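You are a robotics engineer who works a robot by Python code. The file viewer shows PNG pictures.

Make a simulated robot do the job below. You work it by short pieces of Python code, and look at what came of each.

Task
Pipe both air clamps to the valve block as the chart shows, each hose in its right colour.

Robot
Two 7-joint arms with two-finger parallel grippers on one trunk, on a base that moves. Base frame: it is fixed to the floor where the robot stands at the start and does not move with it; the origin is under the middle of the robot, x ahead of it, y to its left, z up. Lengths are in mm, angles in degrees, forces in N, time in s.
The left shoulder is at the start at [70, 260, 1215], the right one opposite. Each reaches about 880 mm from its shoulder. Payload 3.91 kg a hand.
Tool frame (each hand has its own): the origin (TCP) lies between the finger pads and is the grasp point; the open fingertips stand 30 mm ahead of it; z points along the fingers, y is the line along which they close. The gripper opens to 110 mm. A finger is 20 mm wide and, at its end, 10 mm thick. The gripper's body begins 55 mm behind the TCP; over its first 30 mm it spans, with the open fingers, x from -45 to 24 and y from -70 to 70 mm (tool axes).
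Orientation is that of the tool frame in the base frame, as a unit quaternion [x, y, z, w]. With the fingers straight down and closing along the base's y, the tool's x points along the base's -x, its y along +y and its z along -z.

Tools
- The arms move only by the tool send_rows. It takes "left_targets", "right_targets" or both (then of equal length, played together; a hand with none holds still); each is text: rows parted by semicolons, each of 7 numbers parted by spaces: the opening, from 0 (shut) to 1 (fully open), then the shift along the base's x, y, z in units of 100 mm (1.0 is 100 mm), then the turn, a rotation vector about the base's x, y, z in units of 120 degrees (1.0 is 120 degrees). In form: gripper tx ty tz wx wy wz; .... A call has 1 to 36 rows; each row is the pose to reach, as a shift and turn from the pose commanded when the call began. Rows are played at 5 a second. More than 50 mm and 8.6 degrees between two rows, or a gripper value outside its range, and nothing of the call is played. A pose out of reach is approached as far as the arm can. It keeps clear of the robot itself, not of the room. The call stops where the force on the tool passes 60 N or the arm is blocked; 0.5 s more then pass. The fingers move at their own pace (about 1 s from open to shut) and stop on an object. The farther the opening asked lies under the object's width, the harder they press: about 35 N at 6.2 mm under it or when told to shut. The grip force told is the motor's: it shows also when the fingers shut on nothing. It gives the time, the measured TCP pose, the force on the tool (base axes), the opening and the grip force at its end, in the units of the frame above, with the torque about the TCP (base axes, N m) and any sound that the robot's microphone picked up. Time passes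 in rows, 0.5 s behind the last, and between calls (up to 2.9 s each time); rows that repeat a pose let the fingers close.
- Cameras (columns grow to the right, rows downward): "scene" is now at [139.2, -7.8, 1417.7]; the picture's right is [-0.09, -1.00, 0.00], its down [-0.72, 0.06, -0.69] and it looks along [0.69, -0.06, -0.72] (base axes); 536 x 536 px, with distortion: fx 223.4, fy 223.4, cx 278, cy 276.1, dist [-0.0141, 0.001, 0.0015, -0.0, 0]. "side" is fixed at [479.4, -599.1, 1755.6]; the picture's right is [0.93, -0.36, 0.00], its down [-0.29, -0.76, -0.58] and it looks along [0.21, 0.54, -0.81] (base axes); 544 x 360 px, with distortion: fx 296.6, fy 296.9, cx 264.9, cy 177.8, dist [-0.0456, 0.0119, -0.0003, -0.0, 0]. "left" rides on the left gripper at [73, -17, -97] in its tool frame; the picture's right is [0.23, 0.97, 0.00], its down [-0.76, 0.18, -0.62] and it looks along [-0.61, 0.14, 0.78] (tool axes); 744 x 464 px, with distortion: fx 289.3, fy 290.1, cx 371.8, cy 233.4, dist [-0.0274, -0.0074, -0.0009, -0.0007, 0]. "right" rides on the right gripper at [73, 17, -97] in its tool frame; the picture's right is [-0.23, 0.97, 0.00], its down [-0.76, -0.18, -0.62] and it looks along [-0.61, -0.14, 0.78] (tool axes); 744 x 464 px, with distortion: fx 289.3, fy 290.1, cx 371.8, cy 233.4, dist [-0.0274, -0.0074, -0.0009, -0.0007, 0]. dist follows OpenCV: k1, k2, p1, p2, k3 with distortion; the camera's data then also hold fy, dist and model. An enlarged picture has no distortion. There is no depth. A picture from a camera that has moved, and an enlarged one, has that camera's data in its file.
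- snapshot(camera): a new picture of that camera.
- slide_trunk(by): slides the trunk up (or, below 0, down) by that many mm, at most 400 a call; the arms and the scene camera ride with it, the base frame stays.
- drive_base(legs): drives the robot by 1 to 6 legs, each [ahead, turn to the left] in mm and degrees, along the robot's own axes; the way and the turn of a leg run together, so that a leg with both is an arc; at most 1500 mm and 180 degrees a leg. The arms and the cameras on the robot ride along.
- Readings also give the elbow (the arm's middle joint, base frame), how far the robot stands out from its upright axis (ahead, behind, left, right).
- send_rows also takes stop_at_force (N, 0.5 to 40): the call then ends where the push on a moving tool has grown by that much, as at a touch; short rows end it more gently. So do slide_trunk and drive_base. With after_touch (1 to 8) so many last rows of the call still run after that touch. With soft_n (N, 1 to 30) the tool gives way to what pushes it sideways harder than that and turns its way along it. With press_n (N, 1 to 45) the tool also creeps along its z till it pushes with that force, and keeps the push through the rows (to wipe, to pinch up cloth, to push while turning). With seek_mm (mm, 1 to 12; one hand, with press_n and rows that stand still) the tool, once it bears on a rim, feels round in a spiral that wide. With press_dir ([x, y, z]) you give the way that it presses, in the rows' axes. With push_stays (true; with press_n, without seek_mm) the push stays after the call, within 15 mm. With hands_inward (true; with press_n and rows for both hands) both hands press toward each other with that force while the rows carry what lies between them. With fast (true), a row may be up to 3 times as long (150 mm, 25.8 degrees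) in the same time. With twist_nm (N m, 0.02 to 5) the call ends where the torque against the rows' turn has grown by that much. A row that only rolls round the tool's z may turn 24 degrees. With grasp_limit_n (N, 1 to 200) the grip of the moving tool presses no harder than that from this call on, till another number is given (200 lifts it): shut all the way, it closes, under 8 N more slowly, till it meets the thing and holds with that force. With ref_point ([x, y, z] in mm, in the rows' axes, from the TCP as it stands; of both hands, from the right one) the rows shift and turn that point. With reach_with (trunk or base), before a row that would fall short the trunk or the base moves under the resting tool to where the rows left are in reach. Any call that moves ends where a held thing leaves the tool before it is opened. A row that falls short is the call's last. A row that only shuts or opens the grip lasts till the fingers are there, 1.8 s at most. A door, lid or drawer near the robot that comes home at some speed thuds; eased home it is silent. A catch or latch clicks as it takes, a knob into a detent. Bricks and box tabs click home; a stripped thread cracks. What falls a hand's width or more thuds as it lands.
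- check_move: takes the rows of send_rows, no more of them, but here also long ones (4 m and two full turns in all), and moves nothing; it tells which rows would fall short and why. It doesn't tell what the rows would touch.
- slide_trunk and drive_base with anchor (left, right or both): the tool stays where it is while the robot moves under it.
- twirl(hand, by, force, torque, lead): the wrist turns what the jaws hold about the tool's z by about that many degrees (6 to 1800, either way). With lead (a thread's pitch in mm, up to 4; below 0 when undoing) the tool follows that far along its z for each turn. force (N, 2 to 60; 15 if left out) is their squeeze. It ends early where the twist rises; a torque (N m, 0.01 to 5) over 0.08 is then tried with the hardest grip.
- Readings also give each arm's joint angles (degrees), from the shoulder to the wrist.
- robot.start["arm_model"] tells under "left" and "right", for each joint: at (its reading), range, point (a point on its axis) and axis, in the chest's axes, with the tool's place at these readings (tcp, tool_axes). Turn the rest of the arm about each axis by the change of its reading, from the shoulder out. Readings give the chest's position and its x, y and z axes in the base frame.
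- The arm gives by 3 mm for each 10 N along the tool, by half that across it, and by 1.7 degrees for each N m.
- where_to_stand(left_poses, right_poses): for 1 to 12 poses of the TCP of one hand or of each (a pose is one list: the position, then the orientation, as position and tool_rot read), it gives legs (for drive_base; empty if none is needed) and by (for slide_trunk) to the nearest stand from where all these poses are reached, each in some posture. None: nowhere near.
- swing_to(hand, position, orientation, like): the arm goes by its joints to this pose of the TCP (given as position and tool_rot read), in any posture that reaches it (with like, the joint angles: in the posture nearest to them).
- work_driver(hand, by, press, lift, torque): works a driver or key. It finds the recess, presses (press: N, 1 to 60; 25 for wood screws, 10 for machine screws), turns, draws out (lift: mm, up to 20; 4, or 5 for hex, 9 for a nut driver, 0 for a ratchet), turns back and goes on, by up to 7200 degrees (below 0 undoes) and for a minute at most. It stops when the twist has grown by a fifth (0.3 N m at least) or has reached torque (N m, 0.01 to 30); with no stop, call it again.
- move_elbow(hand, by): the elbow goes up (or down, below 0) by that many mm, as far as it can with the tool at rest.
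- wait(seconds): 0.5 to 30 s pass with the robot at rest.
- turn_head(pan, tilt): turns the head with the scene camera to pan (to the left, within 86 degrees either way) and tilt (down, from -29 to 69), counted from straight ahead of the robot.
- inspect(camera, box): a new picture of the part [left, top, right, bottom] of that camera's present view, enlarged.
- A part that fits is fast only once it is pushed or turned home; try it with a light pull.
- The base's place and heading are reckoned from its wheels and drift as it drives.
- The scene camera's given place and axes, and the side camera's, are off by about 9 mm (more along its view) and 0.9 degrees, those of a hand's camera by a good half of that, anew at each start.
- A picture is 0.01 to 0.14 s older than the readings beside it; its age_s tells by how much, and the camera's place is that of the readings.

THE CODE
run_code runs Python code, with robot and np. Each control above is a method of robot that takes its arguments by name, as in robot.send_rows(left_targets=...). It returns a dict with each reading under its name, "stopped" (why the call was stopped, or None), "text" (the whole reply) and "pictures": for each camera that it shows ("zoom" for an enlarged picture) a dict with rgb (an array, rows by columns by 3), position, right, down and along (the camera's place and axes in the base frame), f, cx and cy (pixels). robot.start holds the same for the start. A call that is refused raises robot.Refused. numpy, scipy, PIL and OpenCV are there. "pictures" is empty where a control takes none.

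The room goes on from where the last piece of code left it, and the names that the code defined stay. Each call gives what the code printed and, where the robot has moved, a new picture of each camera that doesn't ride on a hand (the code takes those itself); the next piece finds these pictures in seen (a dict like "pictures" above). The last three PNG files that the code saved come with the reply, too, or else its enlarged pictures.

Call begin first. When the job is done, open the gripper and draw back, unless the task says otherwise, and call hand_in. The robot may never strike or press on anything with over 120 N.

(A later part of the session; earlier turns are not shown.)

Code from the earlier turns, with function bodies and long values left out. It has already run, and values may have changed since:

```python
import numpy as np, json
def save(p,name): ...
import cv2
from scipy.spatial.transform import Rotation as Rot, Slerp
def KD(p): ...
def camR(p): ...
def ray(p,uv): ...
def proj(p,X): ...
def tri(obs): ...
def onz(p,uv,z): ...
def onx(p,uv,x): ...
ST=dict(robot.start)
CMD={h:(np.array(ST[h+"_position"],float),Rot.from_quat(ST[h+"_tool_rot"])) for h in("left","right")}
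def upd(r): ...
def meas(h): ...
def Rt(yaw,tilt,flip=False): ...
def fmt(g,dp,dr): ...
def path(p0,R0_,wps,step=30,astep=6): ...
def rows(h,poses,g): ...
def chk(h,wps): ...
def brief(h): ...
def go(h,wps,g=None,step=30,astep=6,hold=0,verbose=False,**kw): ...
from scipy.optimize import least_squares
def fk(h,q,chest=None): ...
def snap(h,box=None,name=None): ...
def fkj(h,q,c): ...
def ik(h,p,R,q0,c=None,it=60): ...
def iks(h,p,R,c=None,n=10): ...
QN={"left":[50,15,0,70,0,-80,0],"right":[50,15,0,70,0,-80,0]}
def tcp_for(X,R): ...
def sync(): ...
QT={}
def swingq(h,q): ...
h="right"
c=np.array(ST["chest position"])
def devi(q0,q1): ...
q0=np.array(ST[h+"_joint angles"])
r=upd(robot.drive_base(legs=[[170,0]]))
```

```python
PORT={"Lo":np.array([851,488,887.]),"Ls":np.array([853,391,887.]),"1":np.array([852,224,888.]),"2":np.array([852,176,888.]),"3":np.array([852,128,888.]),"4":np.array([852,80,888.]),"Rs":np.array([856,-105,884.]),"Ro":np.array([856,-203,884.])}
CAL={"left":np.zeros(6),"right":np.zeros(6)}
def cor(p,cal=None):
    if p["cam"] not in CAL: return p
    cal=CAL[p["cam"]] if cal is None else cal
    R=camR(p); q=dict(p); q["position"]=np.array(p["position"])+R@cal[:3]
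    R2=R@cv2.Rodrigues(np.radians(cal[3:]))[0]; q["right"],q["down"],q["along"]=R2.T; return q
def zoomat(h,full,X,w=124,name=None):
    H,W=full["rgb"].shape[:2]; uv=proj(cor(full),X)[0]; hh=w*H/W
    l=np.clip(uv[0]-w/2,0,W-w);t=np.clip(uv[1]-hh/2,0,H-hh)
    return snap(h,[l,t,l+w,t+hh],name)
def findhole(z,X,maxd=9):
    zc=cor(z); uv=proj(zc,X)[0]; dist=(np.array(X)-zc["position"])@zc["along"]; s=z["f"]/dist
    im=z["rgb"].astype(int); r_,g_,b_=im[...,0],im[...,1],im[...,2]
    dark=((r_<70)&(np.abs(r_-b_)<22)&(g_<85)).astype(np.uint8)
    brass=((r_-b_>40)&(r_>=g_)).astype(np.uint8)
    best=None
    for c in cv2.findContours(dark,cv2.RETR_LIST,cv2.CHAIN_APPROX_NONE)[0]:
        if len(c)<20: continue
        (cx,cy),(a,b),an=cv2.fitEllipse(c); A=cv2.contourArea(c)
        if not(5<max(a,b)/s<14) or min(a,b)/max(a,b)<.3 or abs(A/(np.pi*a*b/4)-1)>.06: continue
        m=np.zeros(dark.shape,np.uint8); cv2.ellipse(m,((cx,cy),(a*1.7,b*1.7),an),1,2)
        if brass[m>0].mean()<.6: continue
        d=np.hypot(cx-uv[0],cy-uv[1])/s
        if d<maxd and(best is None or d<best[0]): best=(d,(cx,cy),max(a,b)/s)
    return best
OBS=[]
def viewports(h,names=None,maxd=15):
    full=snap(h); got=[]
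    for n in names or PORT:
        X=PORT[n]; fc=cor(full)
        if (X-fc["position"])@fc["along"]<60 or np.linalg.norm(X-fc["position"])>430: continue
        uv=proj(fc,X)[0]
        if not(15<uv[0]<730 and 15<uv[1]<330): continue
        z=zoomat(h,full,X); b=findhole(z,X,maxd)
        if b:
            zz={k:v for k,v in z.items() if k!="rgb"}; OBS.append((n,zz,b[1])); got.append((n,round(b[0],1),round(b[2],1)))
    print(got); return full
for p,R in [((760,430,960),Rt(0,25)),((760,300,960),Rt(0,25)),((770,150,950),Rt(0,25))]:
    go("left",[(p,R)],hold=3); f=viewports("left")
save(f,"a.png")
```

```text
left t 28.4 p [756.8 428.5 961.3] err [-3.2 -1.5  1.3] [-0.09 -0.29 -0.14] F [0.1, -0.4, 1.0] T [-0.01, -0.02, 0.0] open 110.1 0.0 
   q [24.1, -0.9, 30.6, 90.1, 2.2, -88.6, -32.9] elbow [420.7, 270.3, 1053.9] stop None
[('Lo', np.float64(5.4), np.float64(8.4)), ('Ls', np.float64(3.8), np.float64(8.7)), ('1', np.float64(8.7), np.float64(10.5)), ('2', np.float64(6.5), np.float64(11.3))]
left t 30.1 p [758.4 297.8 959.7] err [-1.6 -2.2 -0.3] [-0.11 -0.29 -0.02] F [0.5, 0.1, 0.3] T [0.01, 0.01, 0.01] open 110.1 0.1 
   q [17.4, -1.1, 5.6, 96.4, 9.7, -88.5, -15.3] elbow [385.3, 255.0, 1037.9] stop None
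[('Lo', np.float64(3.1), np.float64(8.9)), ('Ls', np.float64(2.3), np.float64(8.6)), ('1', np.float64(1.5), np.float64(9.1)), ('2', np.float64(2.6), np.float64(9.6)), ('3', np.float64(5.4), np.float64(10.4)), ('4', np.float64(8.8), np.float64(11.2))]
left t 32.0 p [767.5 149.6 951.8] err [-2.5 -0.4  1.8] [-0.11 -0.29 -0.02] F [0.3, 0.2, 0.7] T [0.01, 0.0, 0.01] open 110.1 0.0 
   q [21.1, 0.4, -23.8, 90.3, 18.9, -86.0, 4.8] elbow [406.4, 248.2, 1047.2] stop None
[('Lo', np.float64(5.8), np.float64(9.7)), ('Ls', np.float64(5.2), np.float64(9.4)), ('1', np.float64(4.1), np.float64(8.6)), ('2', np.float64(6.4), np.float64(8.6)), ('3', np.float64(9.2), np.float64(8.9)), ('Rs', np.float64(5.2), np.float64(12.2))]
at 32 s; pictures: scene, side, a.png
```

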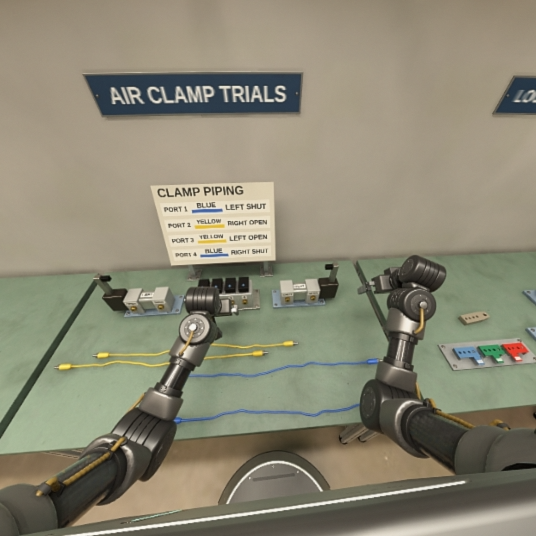

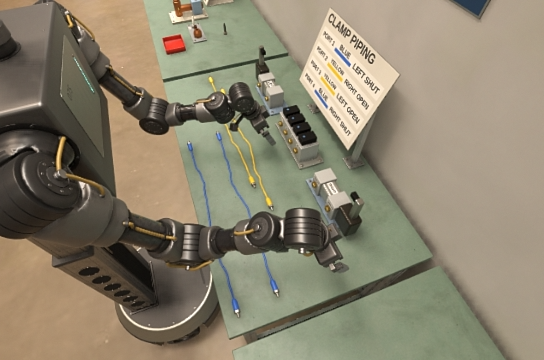

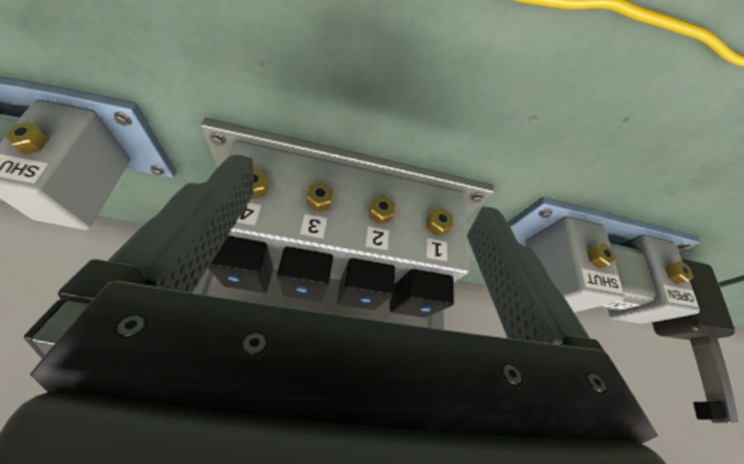

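```python
def look(target,yaw,tilt,d,roll=0):
    R=Rt(yaw,tilt); R=Rot.from_rotvec(np.radians(roll)*np.array([np.cos(np.radians(yaw)),np.sin(np.radians(yaw)),0]))*R
    v=R.apply([-0.6,0,0.8]); return np.array(target)-d*v,R
for tg,yaw,tilt,d,roll in [((850,150,900),-35,25,110,0),((850,180,900),30,25,110,0),((850,170,900),0,5,130,0),((850,200,900),0,42,110,0),((850,250,900),0,25,130,25),((850,250,900),0,25,130,-25),((850,420,900),-35,20,120,0),((850,440,900),35,25,110,0),((850,440,900),0,8,120,0),((850,420,900),0,42,100,0)]:
    p,R=look(tg,yaw,tilt,d,roll); p[2]=max(p[2],935)
    go("left",[(p,R)],hold=3); viewports("left")
go("left",[((700,400,1000),Rt(0,25))])
```

```text
left t 34.8 p [766.9 205.  951.6] err [-3.64 -0.64 -0.26] [-0.21 -0.27  0.02] F [0.0, 0.7, 0.9] T [0.02, 0.0, 0.04] open 110.1 0.1 
   q [25.9, -12.5, 28.4, 85.5, -56.0, -90.7, -3.5] elbow [428.4, 191.0, 1067.1] stop None
[('1', np.float64(2.9), np.float64(8.9)), ('2', np.float64(1.9), np.float64(8.5)), ('3', np.float64(3.3), np.float64(8.5)), ('4', np.float64(5.3), np.float64(8.4))]
left t 37.6 p [764.  133.4 953.5] err [-1.99  1.9   1.64] [ 0.19 -0.32  0.07] F [-0.6, -0.1, -0.4] T [0.0, 0.0, -0.01] open 110.1 0.2 
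   q [29.9, 6.1, -39.3, 85.4, -2.1, -95.2, 67.7] elbow [451.1, 281.2, 1074.5] stop None
[('Ls', np.float64(5.4), np.float64(8.6)), ('1', np.float64(5.2), np.float64(8.5)), ('2', np.float64(7.7), np.float64(8.7)), ('3', np.float64(11.0), np.float64(9.3))]
left t 39.8 p [761.2 168.2 997.7] err [-2.03 -1.8   0.89] [-0.1  -0.16 -0.23] F [0.1, -0.3, 0.1] T [0.02, 0.06, 0.0] open 110.1 0.1 
   q [30.4, -8.9, 1.5, 84.5, -24.2, -111.5, 25.0] elbow [458.1, 201.0, 1082.5] stop None
[('Lo', np.float64(8.0), np.float64(10.3)), ('Ls', np.float64(6.4), np.float64(9.5)), ('1', np.float64(3.5), np.float64(8.6)), ('2', np.float64(4.9), np.float64(8.7)), ('3', np.float64(7.0), np.float64(9.0)), ('Rs', np.float64(7.0), np.float64(12.6))]
left t 42.2 p [738.1 201.  936.2] err [-3.97  1.    1.2 ] [ 0.02 -0.09  0.26] F [0.6, -0.3, -1.0] T [0.0, 0.0, -0.01] open 110.1 0.0 
   q [16.9, 23.4, -39.3, 101.0, -1.4, -67.4, 46.2] elbow [369.5, 393.7, 1058.4] stop None
[('Lo', np.float64(2.2), np.float64(8.6)), ('2', np.float64(6.1), np.float64(8.5))]
left t 44.0 p [732.7 223.2 956.9] err [-2.66 -0.9   1.35] [-0.02  0.19 -0.1 ] F [0.6, -0.2, -0.4] T [-0.02, 0.0, 0.01] open 110.1 0.1 
   q [28.4, 20.2, -46.6, 96.5, -5.0, -98.9, 39.8] elbow [433.8, 367.8, 1079.0] stop None
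[('Lo', np.float64(5.0), np.float64(8.5)), ('Ls', np.float64(5.3), np.float64(8.5)), ('1', np.float64(4.8), np.float64(8.8)), ('2', np.float64(7.5), np.float64(9.4))]
left t 48.3 p [732.3 274.  956.8] err [-3.06 -1.9   1.25] [ 0.3  -0.22 -0.1 ] F [-0.3, 0.6, 0.9] T [0.01, -0.02, -0.01] open 110.1 0.0 
   q [25.7, -12.4, 22.2, 92.4, 64.1, -100.9, -75.7] elbow [429.9, 190.5, 1065.2] stop None
[('1', np.float64(6.2), np.float64(8.6)), ('2', np.float64(4.8), np.float64(8.8)), ('3', np.float64(4.5), np.float64(9.1)), ('4', np.float64(5.6), np.float64(9.4))]
left t 50.5 p [765.3 476.6 967. ] err [-2.38 -1.04  1.41] [-0.31 -0.31 -0.01] F [0.2, 0.5, 0.5] T [-0.01, 0.01, 0.0] open 110.1 0.1 
   q [36.5, 6.9, 31.6, 71.1, 35.5, -99.2, -100.4] elbow [484.5, 320.3, 1105.1] stop None
[('Lo', np.float64(13.6), np.float64(9.0)), ('Ls', np.float64(8.9), np.float64(8.5))]
left t 53.8 p [767.8 383.3 952.5] err [-2.74 -1.06  0.64] [ 0.06 -0.17 -0.07] F [-0.7, -0.9, 0.1] T [-0.03, 0.0, 0.06] open 110.1 0.1 
   q [33.2, -7.4, 13.9, 78.2, 79.2, -65.9, -59.0] elbow [473.2, 217.9, 1089.0] stop None
[('Lo', np.float64(2.9), np.float64(8.2)), ('Ls', np.float64(2.0), np.float64(8.8))]
left t 56.0 p [764.6 437.5 984.3] err [-0.74 -2.5  -0.75] [ 0.1  -0.26  0.24] F [-1.2, -1.4, -0.1] T [-0.01, 0.04, 0.03] open 110.1 0.1 
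   q [67.9, -6.9, 75.4, 63.0, 84.2, -31.1, -140.5] elbow [594.7, 244.4, 1256.2] stop None
[('Lo', np.float64(9.1), np.float64(8.4)), ('Ls', np.float64(5.9), np.float64(8.7)), ('1', np.float64(10.5), np.float64(11.1)), ('2', np.float64(8.6), np.float64(12.2))]
left t 57.9 p [749.4 419.2 934.9] err [-2.48 -0.8  -0.1 ] [-0.11 -0.09 -0.04] F [-0.6, -0.6, -0.7] T [0.01, 0.02, -0.02] open 110.1 0.0 
   q [62.0, -19.4, 98.4, 91.5, 41.5, -63.7, -136.7] elbow [561.5, 162.9, 1216.5] stop None
[('2', np.float64(6.1), np.float64(10.0))]
left t 59.0 p [ 698.5  397.8 1000.8] err [-1.5 -2.2  0.8] [ 0.16 -0.41 -0.2 ] F [-0.3, -0.4, -0.5] T [-0.04, -0.01, -0.01] open 110.1 0.0 
   q [69.6, -19.6, 89.1, 102.7, 83.7, -45.0, -170.3] elbow [587.9, 163.1, 1261.4] stop None
at 59 s; pictures: scene, side, 128_zoom.png, 129_zoom.png, 130_zoom.png
```

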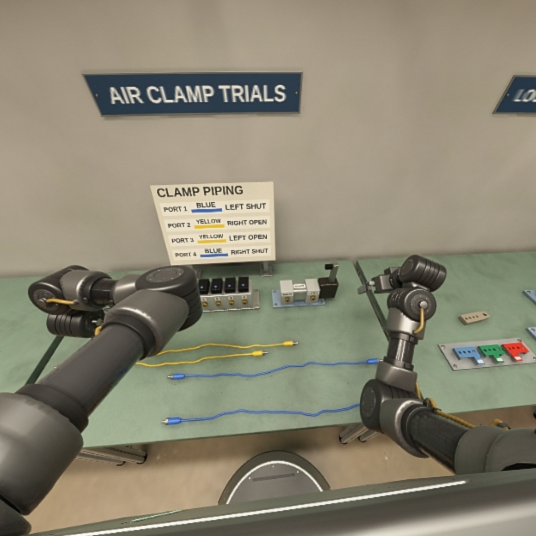

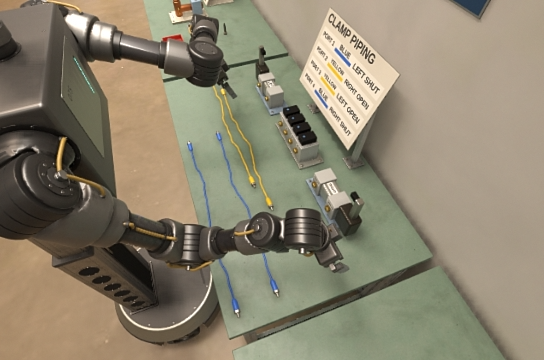

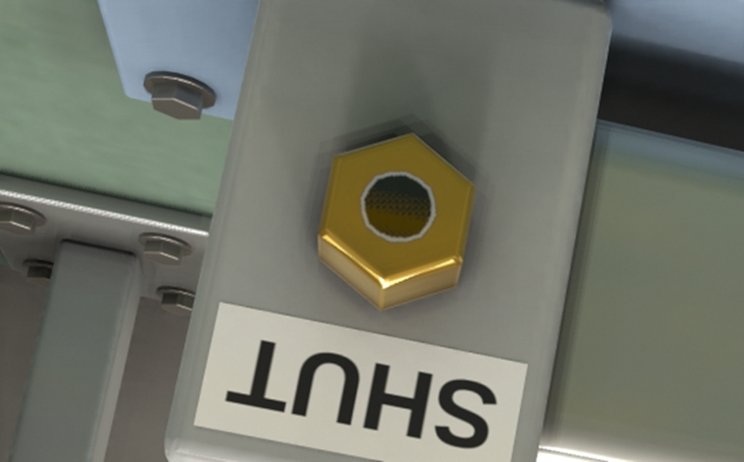

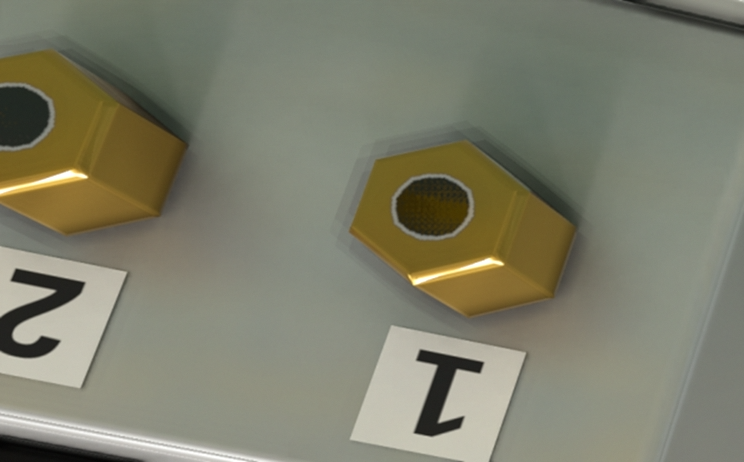

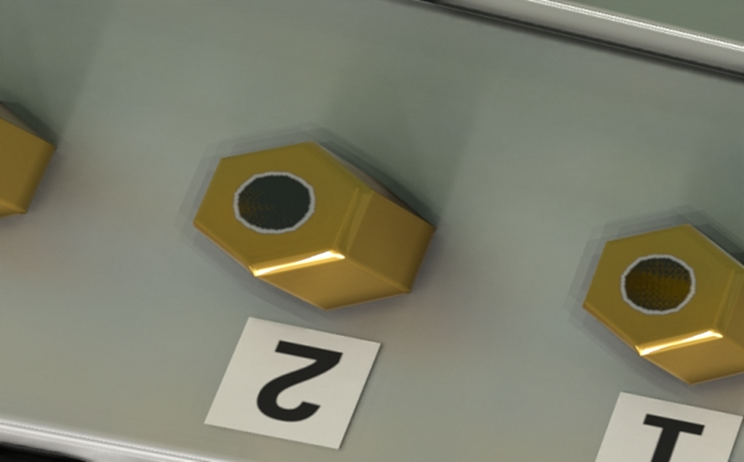

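```python
go("right",[((720,-250,1000),Rt(0,25))])
for tg,yaw,tilt,d,roll in [((850,-160,900),0,25,110,0),((850,-150,900),-35,25,110,0),((850,-150,900),35,25,110,0),((850,-150,900),0,6,130,0),((850,-150,900),0,42,100,0),((850,-100,900),0,25,130,25),((850,-100,900),0,25,130,-25),((850,0,900),0,25,130,0),((850,110,900),25,25,110,0),((850,60,900),0,35,110,0)]:
    p,R=look(tg,yaw,tilt,d,roll); p[2]=max(p[2],935)
    go("right",[(p,R)],hold=3); f=viewports("right")
    if tg[1]==-160: save(f,"a.png")
go("right",[((700,-250,1000),Rt(0,25))])
def bundle():
    names=list(PORT); x0=np.r_[CAL["left"],CAL["right"],np.concatenate([PORT[n] for n in names])]
    def f(x):
        cal={"left":x[:6],"right":x[6:12]};P=dict(zip(names,x[12:].reshape(-1,3)));out=[]
        for n,z,uv in OBS:
            zc=cor(z,cal[z["cam"]]);R=camR(zc);Xc=(P[n]-zc["position"])@R
            out+=[Xc[0]-Xc[2]*(uv[0]-z["cx"])/z["f"],Xc[1]-Xc[2]*(uv[1]-z["cy"])/z["f"]]
        return np.r_[out,x[:12]*np.array([.05,.05,.05,.3,.3,.3]*2)]
    s=least_squares(f,x0,loss="soft_l1",f_scale=.7)
    CAL["left"]=s.x[:6];CAL["right"]=s.x[6:12]
    for n,X in zip(names,s.x[12:].reshape(-1,3)): PORT[n]=X; print(n,X)
    print(CAL,"rms",np.sqrt(np.mean(s.fun[:-12]**2)),"max",np.abs(s.fun[:-12]).max(),len(OBS)); return s
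s=bundle()
```

```text
right t 60.5 p [ 715.  -250.2 1000.2] err [-5.  -0.2  0.2] [-0.04  0.04 -0.36] F [0.2, -0.3, -0.1] T [-0.01, -0.03, 0.0] open 110.0 0.1 
   q [13.5, 1.8, -4.6, 110.2, 5.1, -98.5, -0.1] elbow [362.5, -272.8, 1029.2] stop None
right t 62.1 p [ 750.1 -159.7  954.4] err [-2.89  0.3   2.54] [ 0.14 -0.07 -0.09] F [-0.7, -0.6, -0.1] T [0.0, 0.03, 0.0] open 110.0 0.0 
   q [18.5, 2.3, -21.5, 95.3, 7.3, -88.4, 14.5] elbow [389.0, -263.6, 1038.0] stop None
[('Rs', np.float64(6.8), np.float64(9.0)), ('Ro', np.float64(7.7), np.float64(8.7))]
right t 64.2 p [766.2 -94.2 952.4] err [-4.34  0.16  0.54] [-0.31 -0.23 -0.  ] F [0.1, -0.8, -0.5] T [-0.02, -0.01, 0.0] open 110.0 0.0 
   q [35.2, 2.0, -52.5, 77.7, 28.3, -96.8, 54.2] elbow [477.2, -249.7, 1092.1] stop None
[('Rs', np.float64(8.2), np.float64(9.1)), ('Ro', np.float64(8.5), np.float64(8.4))]
right t 67.9 p [ 767.9 -205.6  954.5] err [-2.64  0.04  2.64] [ 0.13 -0.17  0.2 ] F [-0.2, -0.3, 0.2] T [-0.02, -0.02, 0.03] open 110.0 0.1 
   q [26.6, -12.4, 29.3, 84.9, -60.2, -91.0, -0.3] elbow [434.2, -195.4, 1068.3] stop None
[('Rs', np.float64(6.5), np.float64(8.5)), ('Ro', np.float64(7.5), np.float64(8.9))]
right t 70.0 p [ 758.5 -148.9  997.5] err [-3.06  1.1   2.22] [-0.11  0.04 -0.12] F [-0.2, -0.2, 1.1] T [0.0, 0.01, 0.03] open 110.0 0.1 
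   q [31.3, -12.7, 6.9, 82.7, -41.6, -112.3, 38.5] elbow [460.8, -181.4, 1088.5] stop None
[('Rs', np.float64(6.8), np.float64(8.8)), ('Ro', np.float64(7.6), np.float64(8.7))]
right t 72.1 p [ 749.1 -149.3  937.6] err [-2.78  0.7   2.6 ] [0.11 0.06 0.04] F [1.0, -0.7, -0.6] T [0.0, -0.03, -0.02] open 110.0 0.2 
   q [30.6, 25.2, -58.5, 97.2, -8.3, -69.6, 69.6] elbow [435.8, -398.2, 1094.8] stop None
[('Ro', np.float64(8.2), np.float64(8.7))]
right t 74.2 p [ 732.5 -126.   957.5] err [-2.86 -0.1   1.95] [-0.17 -0.31 -0.01] F [0.4, 0.2, -0.5] T [-0.01, -0.03, -0.02] open 110.0 0.1 
   q [23.2, 7.9, -9.0, 91.6, -75.8, -59.7, 95.7] elbow [415.9, -306.2, 1053.6] stop None
[('Rs', np.float64(7.7), np.float64(8.7)), ('Ro', np.float64(9.0), np.float64(9.0))]
right t 76.6 p [733.4 -73.4 958. ] err [-1.96  0.7   2.45] [0.16 0.06 0.04] F [0.4, 0.3, 0.2] T [-0.02, -0.01, 0.03] open 110.0 0.0 
   q [35.3, -4.4, -37.2, 74.0, -67.5, -107.7, 94.6] elbow [480.4, -212.4, 1098.0] stop None
[('Rs', np.float64(7.6), np.float64(8.7)), ('Ro', np.float64(6.7), np.float64(8.7))]
right t 78.3 p [732.6   1.3 963. ] err [-2.76  1.3   1.71] [-0.05 -0.07  0.22] F [0.8, 0.2, -1.0] T [0.01, 0.02, -0.01] open 110.0 0.1 
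   q [34.5, -4.8, -35.4, 78.8, -62.4, -88.2, 97.8] elbow [475.1, -211.2, 1095.6] stop None
[('1', np.float64(14.1), np.float64(10.2)), ('2', np.float64(14.7), np.float64(9.6)), ('Rs', np.float64(8.6), np.float64(8.7)), ('Ro', np.float64(7.3), np.float64(9.1))]
right t 80.0 p [760.5  69.1 954.3] err [-1.58  0.1   2.44] [ 0.35 -0.01  0.15] F [-0.2, 1.0, 0.6] T [-0.04, -0.01, 0.02] open 110.0 0.0 
   q [45.9, -5.5, -50.4, 63.8, -54.5, -64.2, 80.4] elbow [526.2, -202.7, 1139.6] stop None
[('2', np.float64(12.4), np.float64(8.4)), ('3', np.float64(13.4), np.float64(8.4)), ('4', np.float64(14.7), np.float64(8.5)), ('Rs', np.float64(12.3), np.float64(10.9))]
right t 81.7 p [742.1  61.2 936.4] err [-3.36  1.2   1.4 ] [ 0.18 -0.28 -0.18] F [0.3, -0.4, -0.3] T [0.0, 0.02, -0.02] open 110.0 0.0 
   q [43.2, -2.5, -68.1, 72.4, -28.2, -76.1, 95.7] elbow [505.1, -213.2, 1123.9] stop None
[('1', np.float64(13.1), np.float64(9.4)), ('3', np.float64(14.0), np.float64(8.7)), ('4', np.float64(14.7), np.float64(8.4)), ('Rs', np.float64(9.6), np.float64(8.7)), ('Ro', np.float64(7.9), np.float64(9.1))]
right t 85.2 p [ 696.1 -249.3  999. ] err [-3.9  0.7 -1. ] [0.22 0.18 0.05] F [0.3, 1.1, -0.4] T [-0.02, -0.04, -0.06] open 110.0 0.0 
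   q [10.8, -2.6, 2.7, 113.5, -10.0, -99.4, 6.6] elbow [343.0, -247.4, 1022.2] stop None
Lo [864.73 497.6  874.17]
Ls [862.71 393.58 874.22]
1 [859.97 223.46 874.03]
2 [858.62 171.63 874.31]
3 [857.07 119.57 874.96]
4 [855.78  68.21 875.22]
Rs [ 853.59 -101.91  874.84]
Ro [ 851.57 -205.45  875.24]
{'left': array([ 1.32, -5.32,  5.07,  0.15, -0.34, -0.08]), 'right': array([ 3.59,  0.16, -3.63,  0.44, -0.79, -0.11])} rms 0.5739694914899791 max 1.6380929689508719 75
at 85 s; pictures: scene, side, a.png
```

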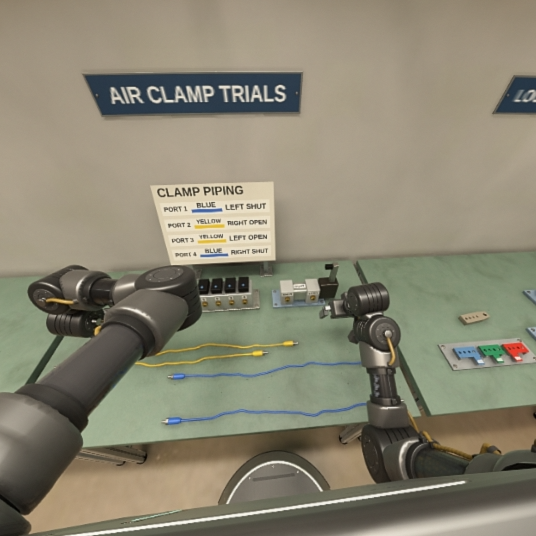

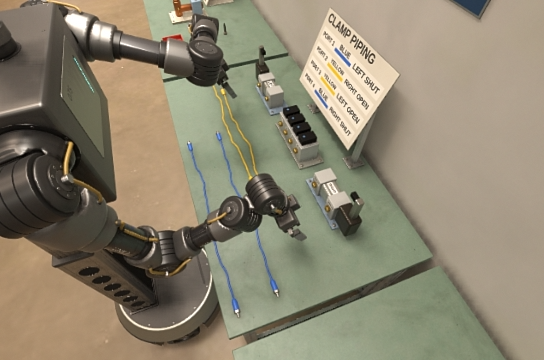

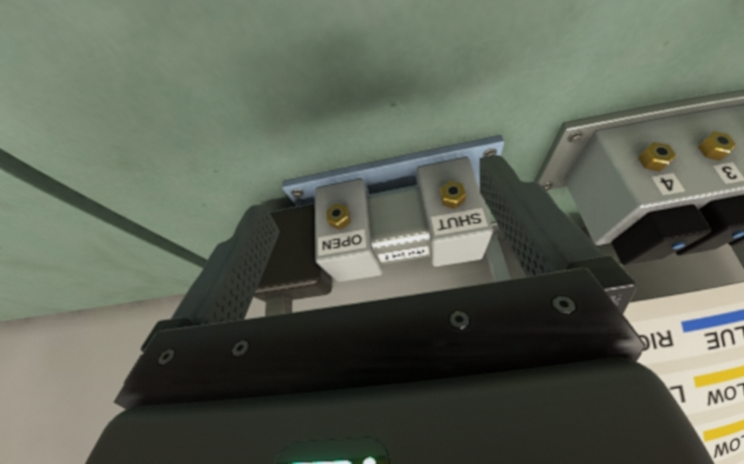

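```python
def posture(h,p=None,R=None,q0=None):
    p=CMD[h][0] if p is None else np.array(p,float); R=CMD[h][1] if R is None else R
    q,e,m=ik(h,p,R,QN[h] if q0 is None else q0); print("ik",q.round(),round(e,1),round(m))
    r=upd(robot.swing_to(hand=h,position=[float(x) for x in p],orientation=[float(x) for x in R.as_quat()],like=[float(x) for x in q]))
    CMD[h]=(p,R); brief(h); return r
try: posture("left",(700,420,1000),Rt(0,25))
except robot.Refused as ex: print(ex)
chk("right",[((700,-150,970),Rt(-45,15)),((691,-80,930),Rt(-90,15)),((691,-80,850),Rt(-90,15)),((691,-80,930),Rt(-90,15)),((790,-205,900),Rt(0,15)),((830,-205,897),Rt(0,15))])
go("right",[((700,-150,970),Rt(-45,15)),((691,-85,910),Rt(-90,15))],hold=3)
f=snap("right",name="a.png"); z=zoomat("right",f,(691,-87,829),160,"b.png")
```

```text
ik [  18.    1.   22.  106.   23. -100.  -44.] 0.0 15
left t 88.8 p [700.1 419.2 999.1] err [ 0.1 -0.8 -0.9] [ 0.02  0.04 -0.11] F [0.3, -0.6, -0.7] T [-0.01, 0.03, 0.0] open 110.1 0.1 
   q [17.4, 1.3, 22.1, 106.1, 23.3, -100.4, -44.7] elbow [380.2, 276.2, 1042.1] stop None
every row is in reach
right t 92.7 p [688.8 -84.7 911.3] err [-2.2  0.3  1.3] [-0.19  0.24 -0.03] F [-0.7, 0.7, 0.2] T [0.01, -0.01, -0.02] open 110.0 0.0 
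   q [29.1, -2.8, -43.6, 75.3, 18.1, -109.8, 111.5] elbow [443.2, -223.1, 1068.5] stop None
at 93 s; pictures: scene, side, a.png, b.png
```

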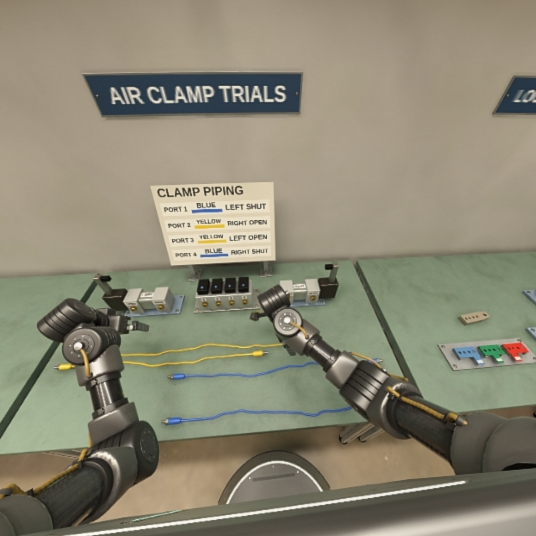

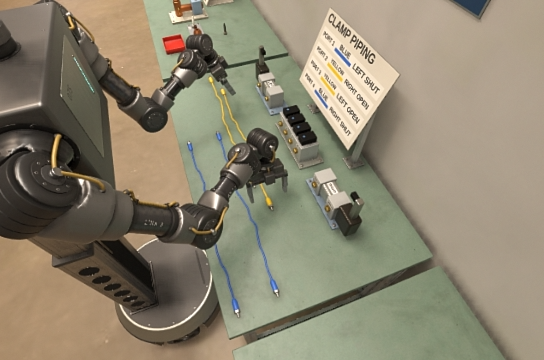

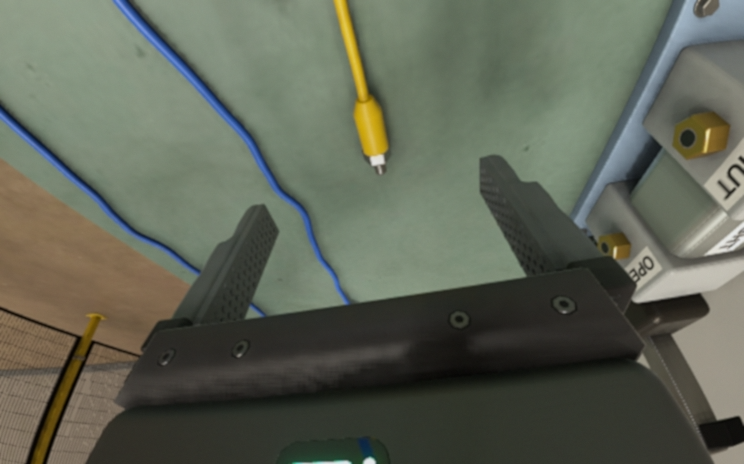

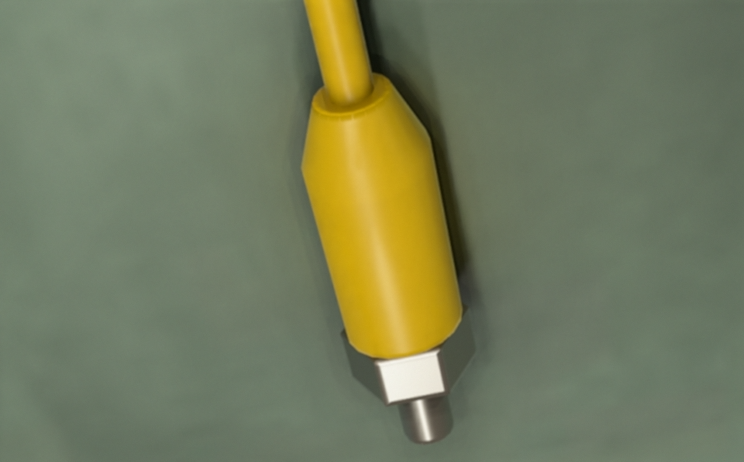

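```python
V1=z
go("right",[((700,-100,905),Rt(-45,10))],hold=3)
f=snap("right"); V2=zoomat("right",f,(691,-95,829),170,"a.png")
go("right",[((700,-100,900),Rt(0,10))],hold=3)
f=snap("right"); V3=zoomat("right",f,(691,-95,829),190,"b.png")
```

```text
right t 95.0 p [697.8 -98.4 906.2] err [-2.2  1.6  1.2] [-0.11 -0.15 -0.35] F [1.1, 0.2, 0.4] T [0.03, -0.04, 0.03] open 110.0 0.1 
   q [22.2, -1.7, -31.1, 83.7, 0.8, -101.1, 74.4] elbow [407.0, -230.9, 1050.2] stop None
right t 97.3 p [ 698.2 -100.   901.3] err [-1.8  0.   1.3] [-0.24 -0.1   0.09] F [-0.3, -0.3, -0.1] T [-0.04, 0.05, 0.0] open 110.0 0.1 
   q [17.9, -4.5, -18.2, 86.7, -18.9, -95.9, 37.3] elbow [387.0, -219.1, 1040.5] stop None
at 97 s; pictures: scene, side, a.png, b.png
```

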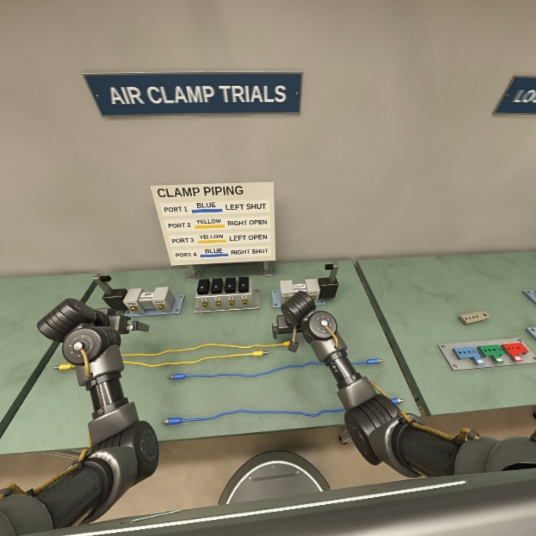

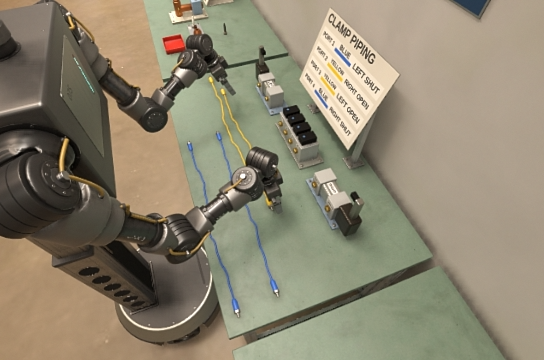

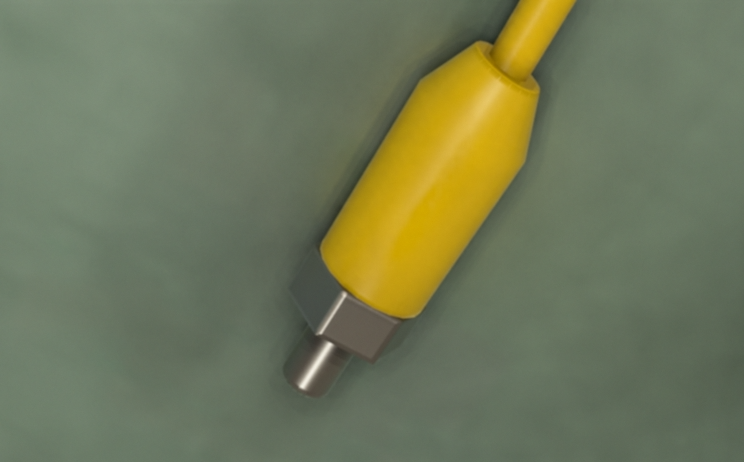

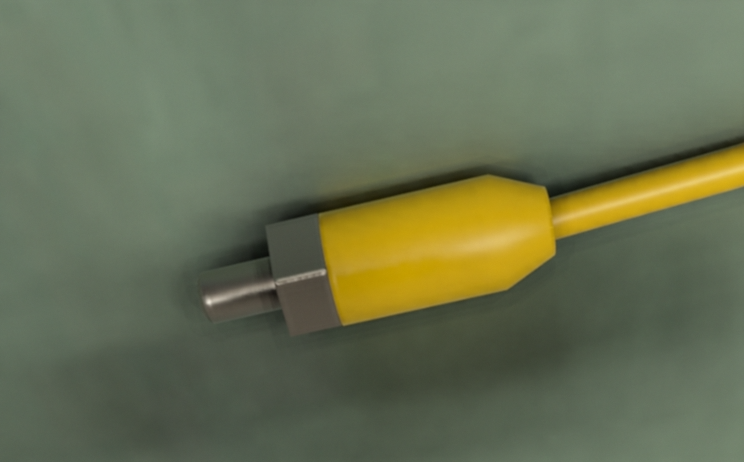

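```python
a,b,c_=cor(V1),cor(V2),cor(V3)
rear,e1=tri([(a,(351,92)),(b,(509,66)),(c_,(551,220))]);print("rear",rear,e1)
tip,e2=tri([(a,(430,424)),(b,(305,379)),(c_,(203,297))]);print("tip",tip,e2,np.linalg.norm(tip-rear))
zc=(rear[2]+tip[2])/2
ax=(tip-rear)/np.linalg.norm(tip-rear);print(ax)
for nm,uv in [("rear",(551,220)),("cone",(497,233)),("boot end",(330,269)),("hex end",(277,281)),("tip",(203,297))]:
    X=onz(c_,uv,zc);print(nm,X,(X-rear)@ax)
d=(rear-c_["position"])@c_["along"]
print("dia",np.hypot(21,118)*d/c_["f"],np.hypot(12,55)*d/c_["f"],np.hypot(8,44)*d/c_["f"],"rear dia",np.hypot(10,69)*d/c_["f"])
```

```text
rear [694.05 -67.12 830.28] [0.9, 0.9, 1.3]
tip [ 692.83 -121.45  830.48] [1.3, 0.9, 1.6] 54.34669933479029
[-0.02 -1.    0.  ]
rear [694.65 -68.27 830.38] 1.1305113897332084
cone [694.72 -76.46 830.38] 9.31904208806806
boot end [ 694.23 -102.44  830.38] 35.30197567623686
hex end [ 694.17 -110.95  830.38] 43.812069624029334
tip [ 693.96 -123.    830.38] 55.86265087147693
dia 17.89811143832103 8.406505708380328 6.678353299481742 rear dia 10.411593489358586
at 97 s; pictures: none, as the robot has not moved
```

```python
def shiftcmd(h,d): CMD[h]=(CMD[h][0]+np.array(d,float),CMD[h][1])
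shiftcmd("right",(-2.3,0.5,1.3))
TILT=12
C=np.array([694.0,-88.7,830.4]);R=Rt(-91,TILT)
pg=C-24*R.as_matrix()[:,2];print(pg)
go("right",[(pg+[0,0,50],R)],g=0.38)
go("right",[(pg+[0,0,12],R)],hold=2)
f=snap("right",name="a.png")
r=go("right",[(pg+[0,0,-5],R)],step=1.0,stop_at_force=4)
f=snap("right");z=zoomat("right",f,C,250,"b.png")
```

```text
[694.09 -83.71 853.88]
right t 101.0 p [693.3 -84.7 904.3] err [-0.79 -0.99  0.42] [ 0.15  0.05 -0.06] F [0.4, -0.4, 0.3] T [0.01, -0.01, 0.0] open 41.4 0.2 
   q [28.3, -3.6, -41.4, 74.1, 22.8, -107.2, 106.6] elbow [439.3, -214.3, 1067.5] stop None
right t 101.9 p [692.2 -82.7 866.8] err [-1.89  1.01  0.92] [0.14 0.08 0.18] F [1.3, -0.1, 0.1] T [0.0, -0.01, -0.03] open 41.4 0.0 
   q [27.1, -5.3, -39.8, 67.4, 22.7, -100.1, 105.7] elbow [435.4, -206.7, 1066.1] stop None
clock: 105.9
left_position: [699.8, 419.5, 998.8]
left_tool_rot: [-0.001, 0.976, 0.0, 0.216]
left_force: [-0.1, -0.4, -0.1]
left_wrist_torque: [-0.01, -0.02, -0.03]
left_opening: 110.1
left_grip_force: 0.1
left_joint angles: [17.3, 1.4, 21.9, 106.1, 23.4, -100.3, -44.4]
left_elbow: [381.8, 280.3, 1035.4]
right_position: [694.5, -83.5, 851.1]
right_tool_rot: [0.708, 0.698, -0.074, 0.073]
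right_force: [0.9, 0.0, -0.2]
right_wrist_torque: [-0.01, 0.0, -0.02]
right_opening: 41.4
right_grip_force: 0.3
right_joint angles: [26.9, -6.2, -38.8, 64.0, 22.4, -96.9, 105.3]
right_elbow: [433.0, -199.7, 1067.0]
right joints allow a turn about the tool's z of: [80.0, -360.0]
trunk travel left (down, up): [-900.0, 40.0]
robot x, y, heading: [173.1, 1.0, 0.0]
stands out: [579.0, 284.0, 490.0, 323.0]
chest position: [171.4, -0.2, 1390.0]
chest axes: [[1.0, 0.0, 0.0], [0.0, 1.0, -0.0001], [0.0, 0.0001, 1.0]]
head pan, tilt: [-5.1, 46.1]
stopped in row 17 (right hand): the force on the tool changed by as much as was asked; the commanded pose now lies on the row's line, as far along as the tool got
right t 105.9 p [694.5 -83.5 851.1] err [0. 0. 0.] [0. 0. 0.] F [0.9, 0.0, -0.2] T [-0.01, 0.0, -0.02] open 41.4 0.3 
   q [26.9, -6.2, -38.8, 64.0, 22.4, -96.9, 105.3] elbow [433.0, -199.7, 1067.0] stop stopped in row 17 (right hand): the force on the tool changed by as much as was asked; the commanded pose now lies on the row's line, as far along as the tool got
at 106 s; pictures: scene, side, a.png, b.png
```

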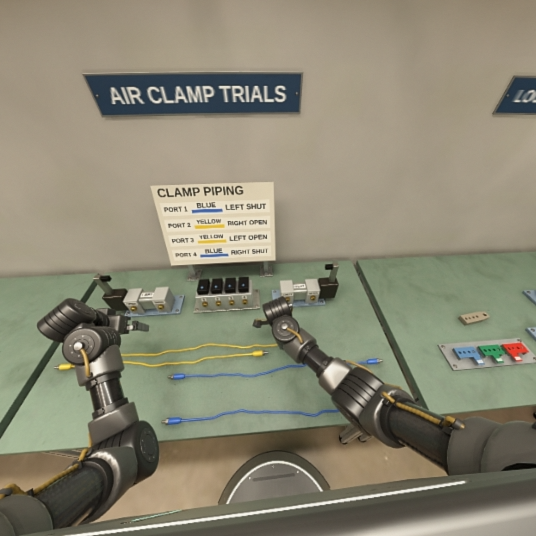

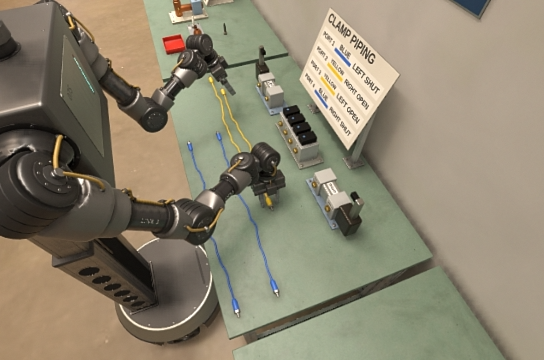

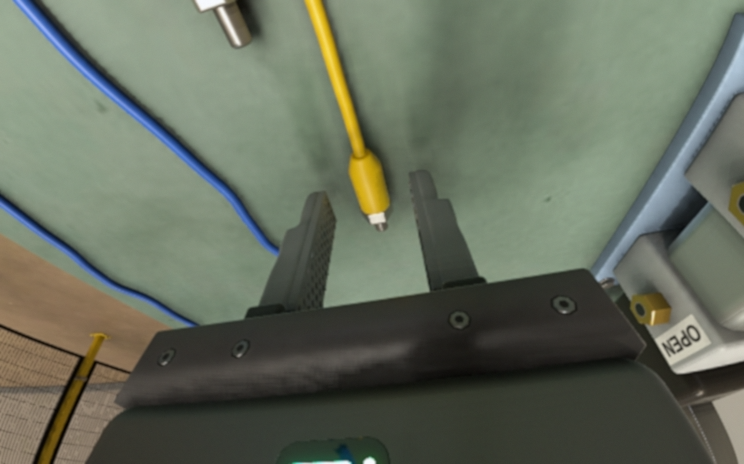

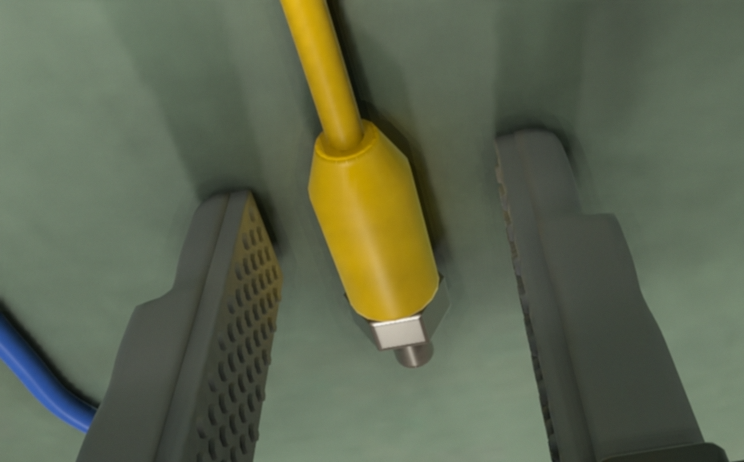

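```python
go("right",[(CMD["right"][0]+[0,0,0.8],None)],hold=1)
go("right",[(None,None)],g=0.0,hold=4)
G0=snap("right",[290,120,450,250],"a.png"); GP=meas("right")
go("right",[(CMD["right"][0]+[0,0,15],None)],step=5)
go("right",[(CMD["right"][0]+[0,0,45],None)],step=12,hold=2)
G1=snap("right",[290,120,450,250],"b.png")
```

```text
right t 106.3 p [693.2 -83.9 852.5] err [-1.3 -0.4  0.6] [ 0.08  0.08 -0.01] F [0.0, -0.4, -0.5] T [-0.01, 0.04, -0.01] open 41.4 0.1 
   q [26.8, -6.1, -39.0, 64.4, 22.5, -97.2, 105.4] elbow [431.5, -201.8, 1069.1] stop None
right t 107.9 p [693.6 -84.1 852.3] err [-0.9 -0.6  0.4] [-0.08  0.08 -0.01] F [0.4, 0.4, 1.0] T [-0.01, 0.03, 0.01] open 15.2 34.8 
   q [26.8, -6.1, -38.9, 64.2, 22.5, -97.2, 105.3] elbow [431.5, -201.8, 1069.1] stop None
right t 108.9 p [693.6 -83.4 866.3] err [-0.9  0.1 -0.6] [-0.08  0.08 -0.01] F [0.5, -0.3, -1.2] T [-0.05, 0.02, 0.03] open 15.2 34.7 
   q [27.3, -5.5, -39.9, 67.0, 23.0, -100.0, 105.4] elbow [433.5, -204.4, 1066.3] stop None
right t 110.2 p [694.3 -83.7 911.8] err [-0.2 -0.2 -0.1] [-0.08  0.08 -0.01] F [-0.1, 0.0, -0.8] T [-0.02, -0.01, -0.01] open 15.2 35.6 
   q [28.7, -3.1, -42.2, 75.6, 23.9, -108.8, 106.1] elbow [440.7, -216.8, 1068.9] stop None
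at 110 s; pictures: scene, side, a.png, b.png
```

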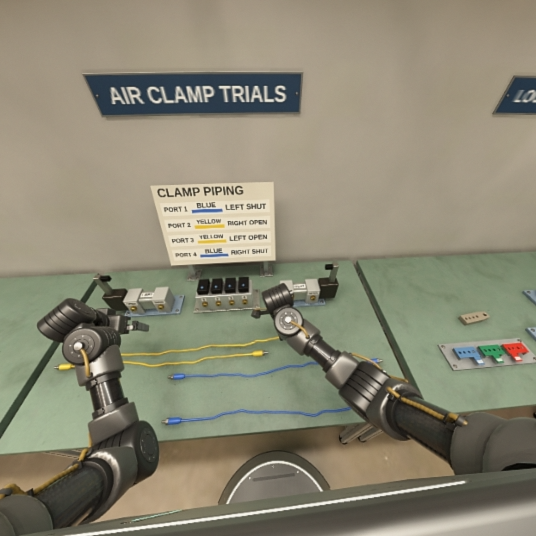

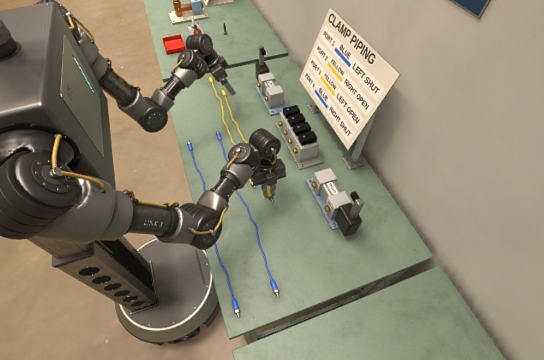

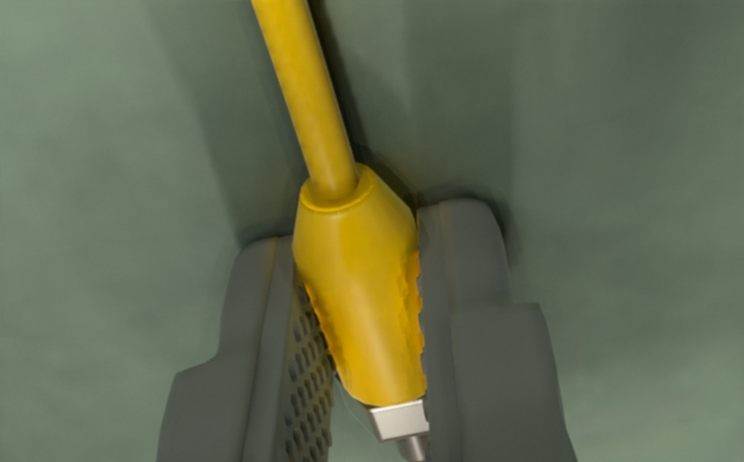

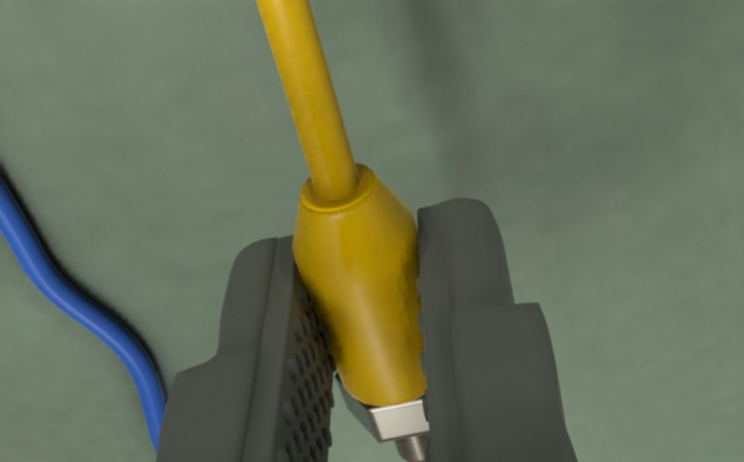

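```python
PYAW=-1.2; AXP=np.array([np.cos(np.radians(PYAW)),np.sin(np.radians(PYAW)),0])
HOLD={}
def sethold(h,C,yaw,gp):
    a=np.array([np.cos(np.radians(yaw)),np.sin(np.radians(yaw)),0]); t=gp[1].inv().apply(np.array(C)+33*a-gp[0]); t[1]=0
    HOLD[h]=t; print("tip in tool",t)
sethold("right",(694,-88.7,829.8),-91,(np.array([694,-83.7,852.1]),Rt(-91,TILT)))
def pose_at(h,n,gap,off=(0,0,0),tilt=None):
    R=Rt(PYAW,TILT if tilt is None else tilt); return PORT[n]-gap*AXP+np.array(off)-R.apply(HOLD[h]),R
p,R=pose_at("right","Ro",12);print(p)
go("right",[((725,-160,912),Rt(-60,TILT)),((765,-203,905),Rt(-15,TILT)),pose_at("right","Ro",30)],step=15,astep=4)
go("right",[(p,R)],step=6,hold=3)
G2=snap("right",[290,120,450,280],"a.png")
print(proj(cor(G2),[PORT["Ro"],meas("right")[0]+meas("right")[1].apply(HOLD["right"])]))
chk("left",[((720,200,960),Rt(-30,25)),((770,-10,920),Rt(-65,35))])
```

```text
tip in tool [-32.53   0.    29.71]
[ 801.58 -204.41  897.54]
right t 115.4 p [ 784.4 -203.5  897.3] err [ 0.81  0.53 -0.24] [ 0.05 -0.4  -0.41] F [0.0, -0.3, -0.7] T [0.02, -0.01, -0.01] open 15.2 35.3 
   q [26.9, -0.1, -5.9, 72.3, -19.0, -86.6, 26.3] elbow [441.2, -256.4, 1068.3] stop None
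right t 117.0 p [ 801.4 -204.1  896.2] err [-0.18  0.31 -1.34] [ 0.05 -0.4  -0.41] F [0.3, 0.1, 0.3] T [0.0, 0.01, 0.01] open 15.2 34.9 
   q [29.8, 0.1, -6.4, 67.5, -18.4, -84.5, 26.0] elbow [458.7, -259.8, 1076.1] stop None
[[417.63 394.33]
 [405.68 357.02]]
left hand would fall short: row 2 (row 2: the arm would meet the robot's body; short by 207.0 mm and 34.0 degrees; another posture of the arm reaches the last pose; with reach_with the robot looks for a place from which the rows are in reach)
at 117 s; pictures: scene, side, a.png
```

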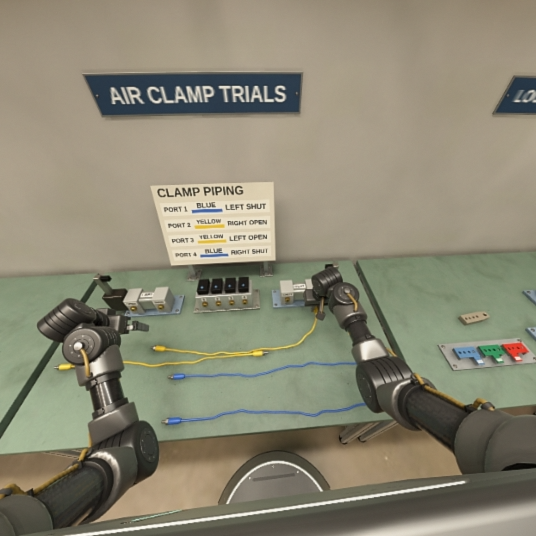

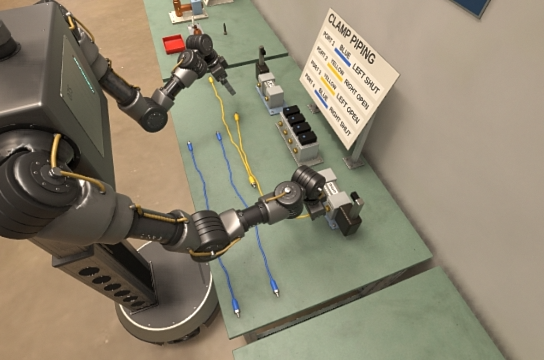

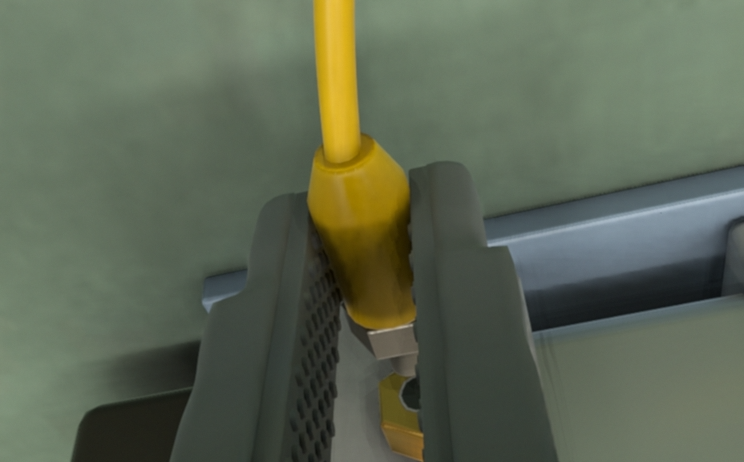

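```python
def depth(h,n):
    p,R=meas(h); d=p+R.apply(HOLD[h])-PORT[n]; return np.array([d@AXP,d@np.cross([0,0,1],AXP),d[2]])
def snd(r):
    for l in r["text"].split("\n"):
        if not any(l.startswith(k) for k in("left_","right_","clock","trunk","robot x","stands","chest","head","left joints","right joints")): print("  >>",l)
z=snap("side",[285,175,375,235],"b.png")
r=go("right",[pose_at("right","Ro",-14)],step=1.0,stop_at_force=6)
print(depth("right","Ro"))
G3=snap("right",[290,120,450,280],"a.png")
z=snap("side",[285,175,375,235],"c.png")
```

```text
clock: 122.0
left_position: [700.0, 419.4, 998.9]
left_tool_rot: [-0.001, 0.976, 0.0, 0.216]
left_force: [-0.2, -0.4, 0.1]
left_wrist_torque: [0.03, 0.01, -0.01]
left_opening: 110.1
left_grip_force: 0.1
left_joint angles: [17.3, 1.4, 21.9, 106.1, 23.4, -100.3, -44.4]
left_elbow: [382.6, 279.6, 1036.7]
right_position: [816.9, -205.2, 897.3]
right_tool_rot: [0.01, 0.995, -0.003, 0.104]
right_force: [1.6, -0.6, 0.0]
right_wrist_torque: [0.01, -0.06, -0.03]
right_opening: 15.2
right_grip_force: 35.0
right_joint angles: [33.1, 0.1, -6.9, 61.9, -17.8, -82.6, 25.3]
right_elbow: [476.1, -258.4, 1087.2]
right joints allow a turn about the tool's z of: [180.0, -330.0]
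trunk travel left (down, up): [-900.0, 40.0]
robot x, y, heading: [173.2, 1.0, 0.0]
stands out: [678.0, 284.0, 490.0, 323.0]
chest position: [171.7, -0.4, 1390.0]
chest axes: [[1.0, 0.0001, -0.0001], [-0.0001, 1.0, 0.0], [0.0001, 0.0, 1.0]]
head pan, tilt: [-5.1, 46.1]
stopped in row 20 (right hand): the force on the tool changed by as much as was asked; the commanded pose now lies on the row's line, as far along as the tool got
right t 122.0 p [ 816.9 -205.2  897.3] err [0. 0. 0.] [0. 0. 0.] F [1.6, -0.6, 0.0] T [0.01, -0.06, -0.03] open 15.2 35.0 
   q [33.1, 0.1, -6.9, 61.9, -17.8, -82.6, 25.3] elbow [476.1, -258.4, 1087.2] stop stopped in row 20 (right hand): the force on the tool changed by as much as was asked; the commanded pose now lies on the row's line, as far along as the tool got
[ 3.31 -0.54 -0.29]
at 122 s; pictures: scene, side, b.png, a.png, c.png
```

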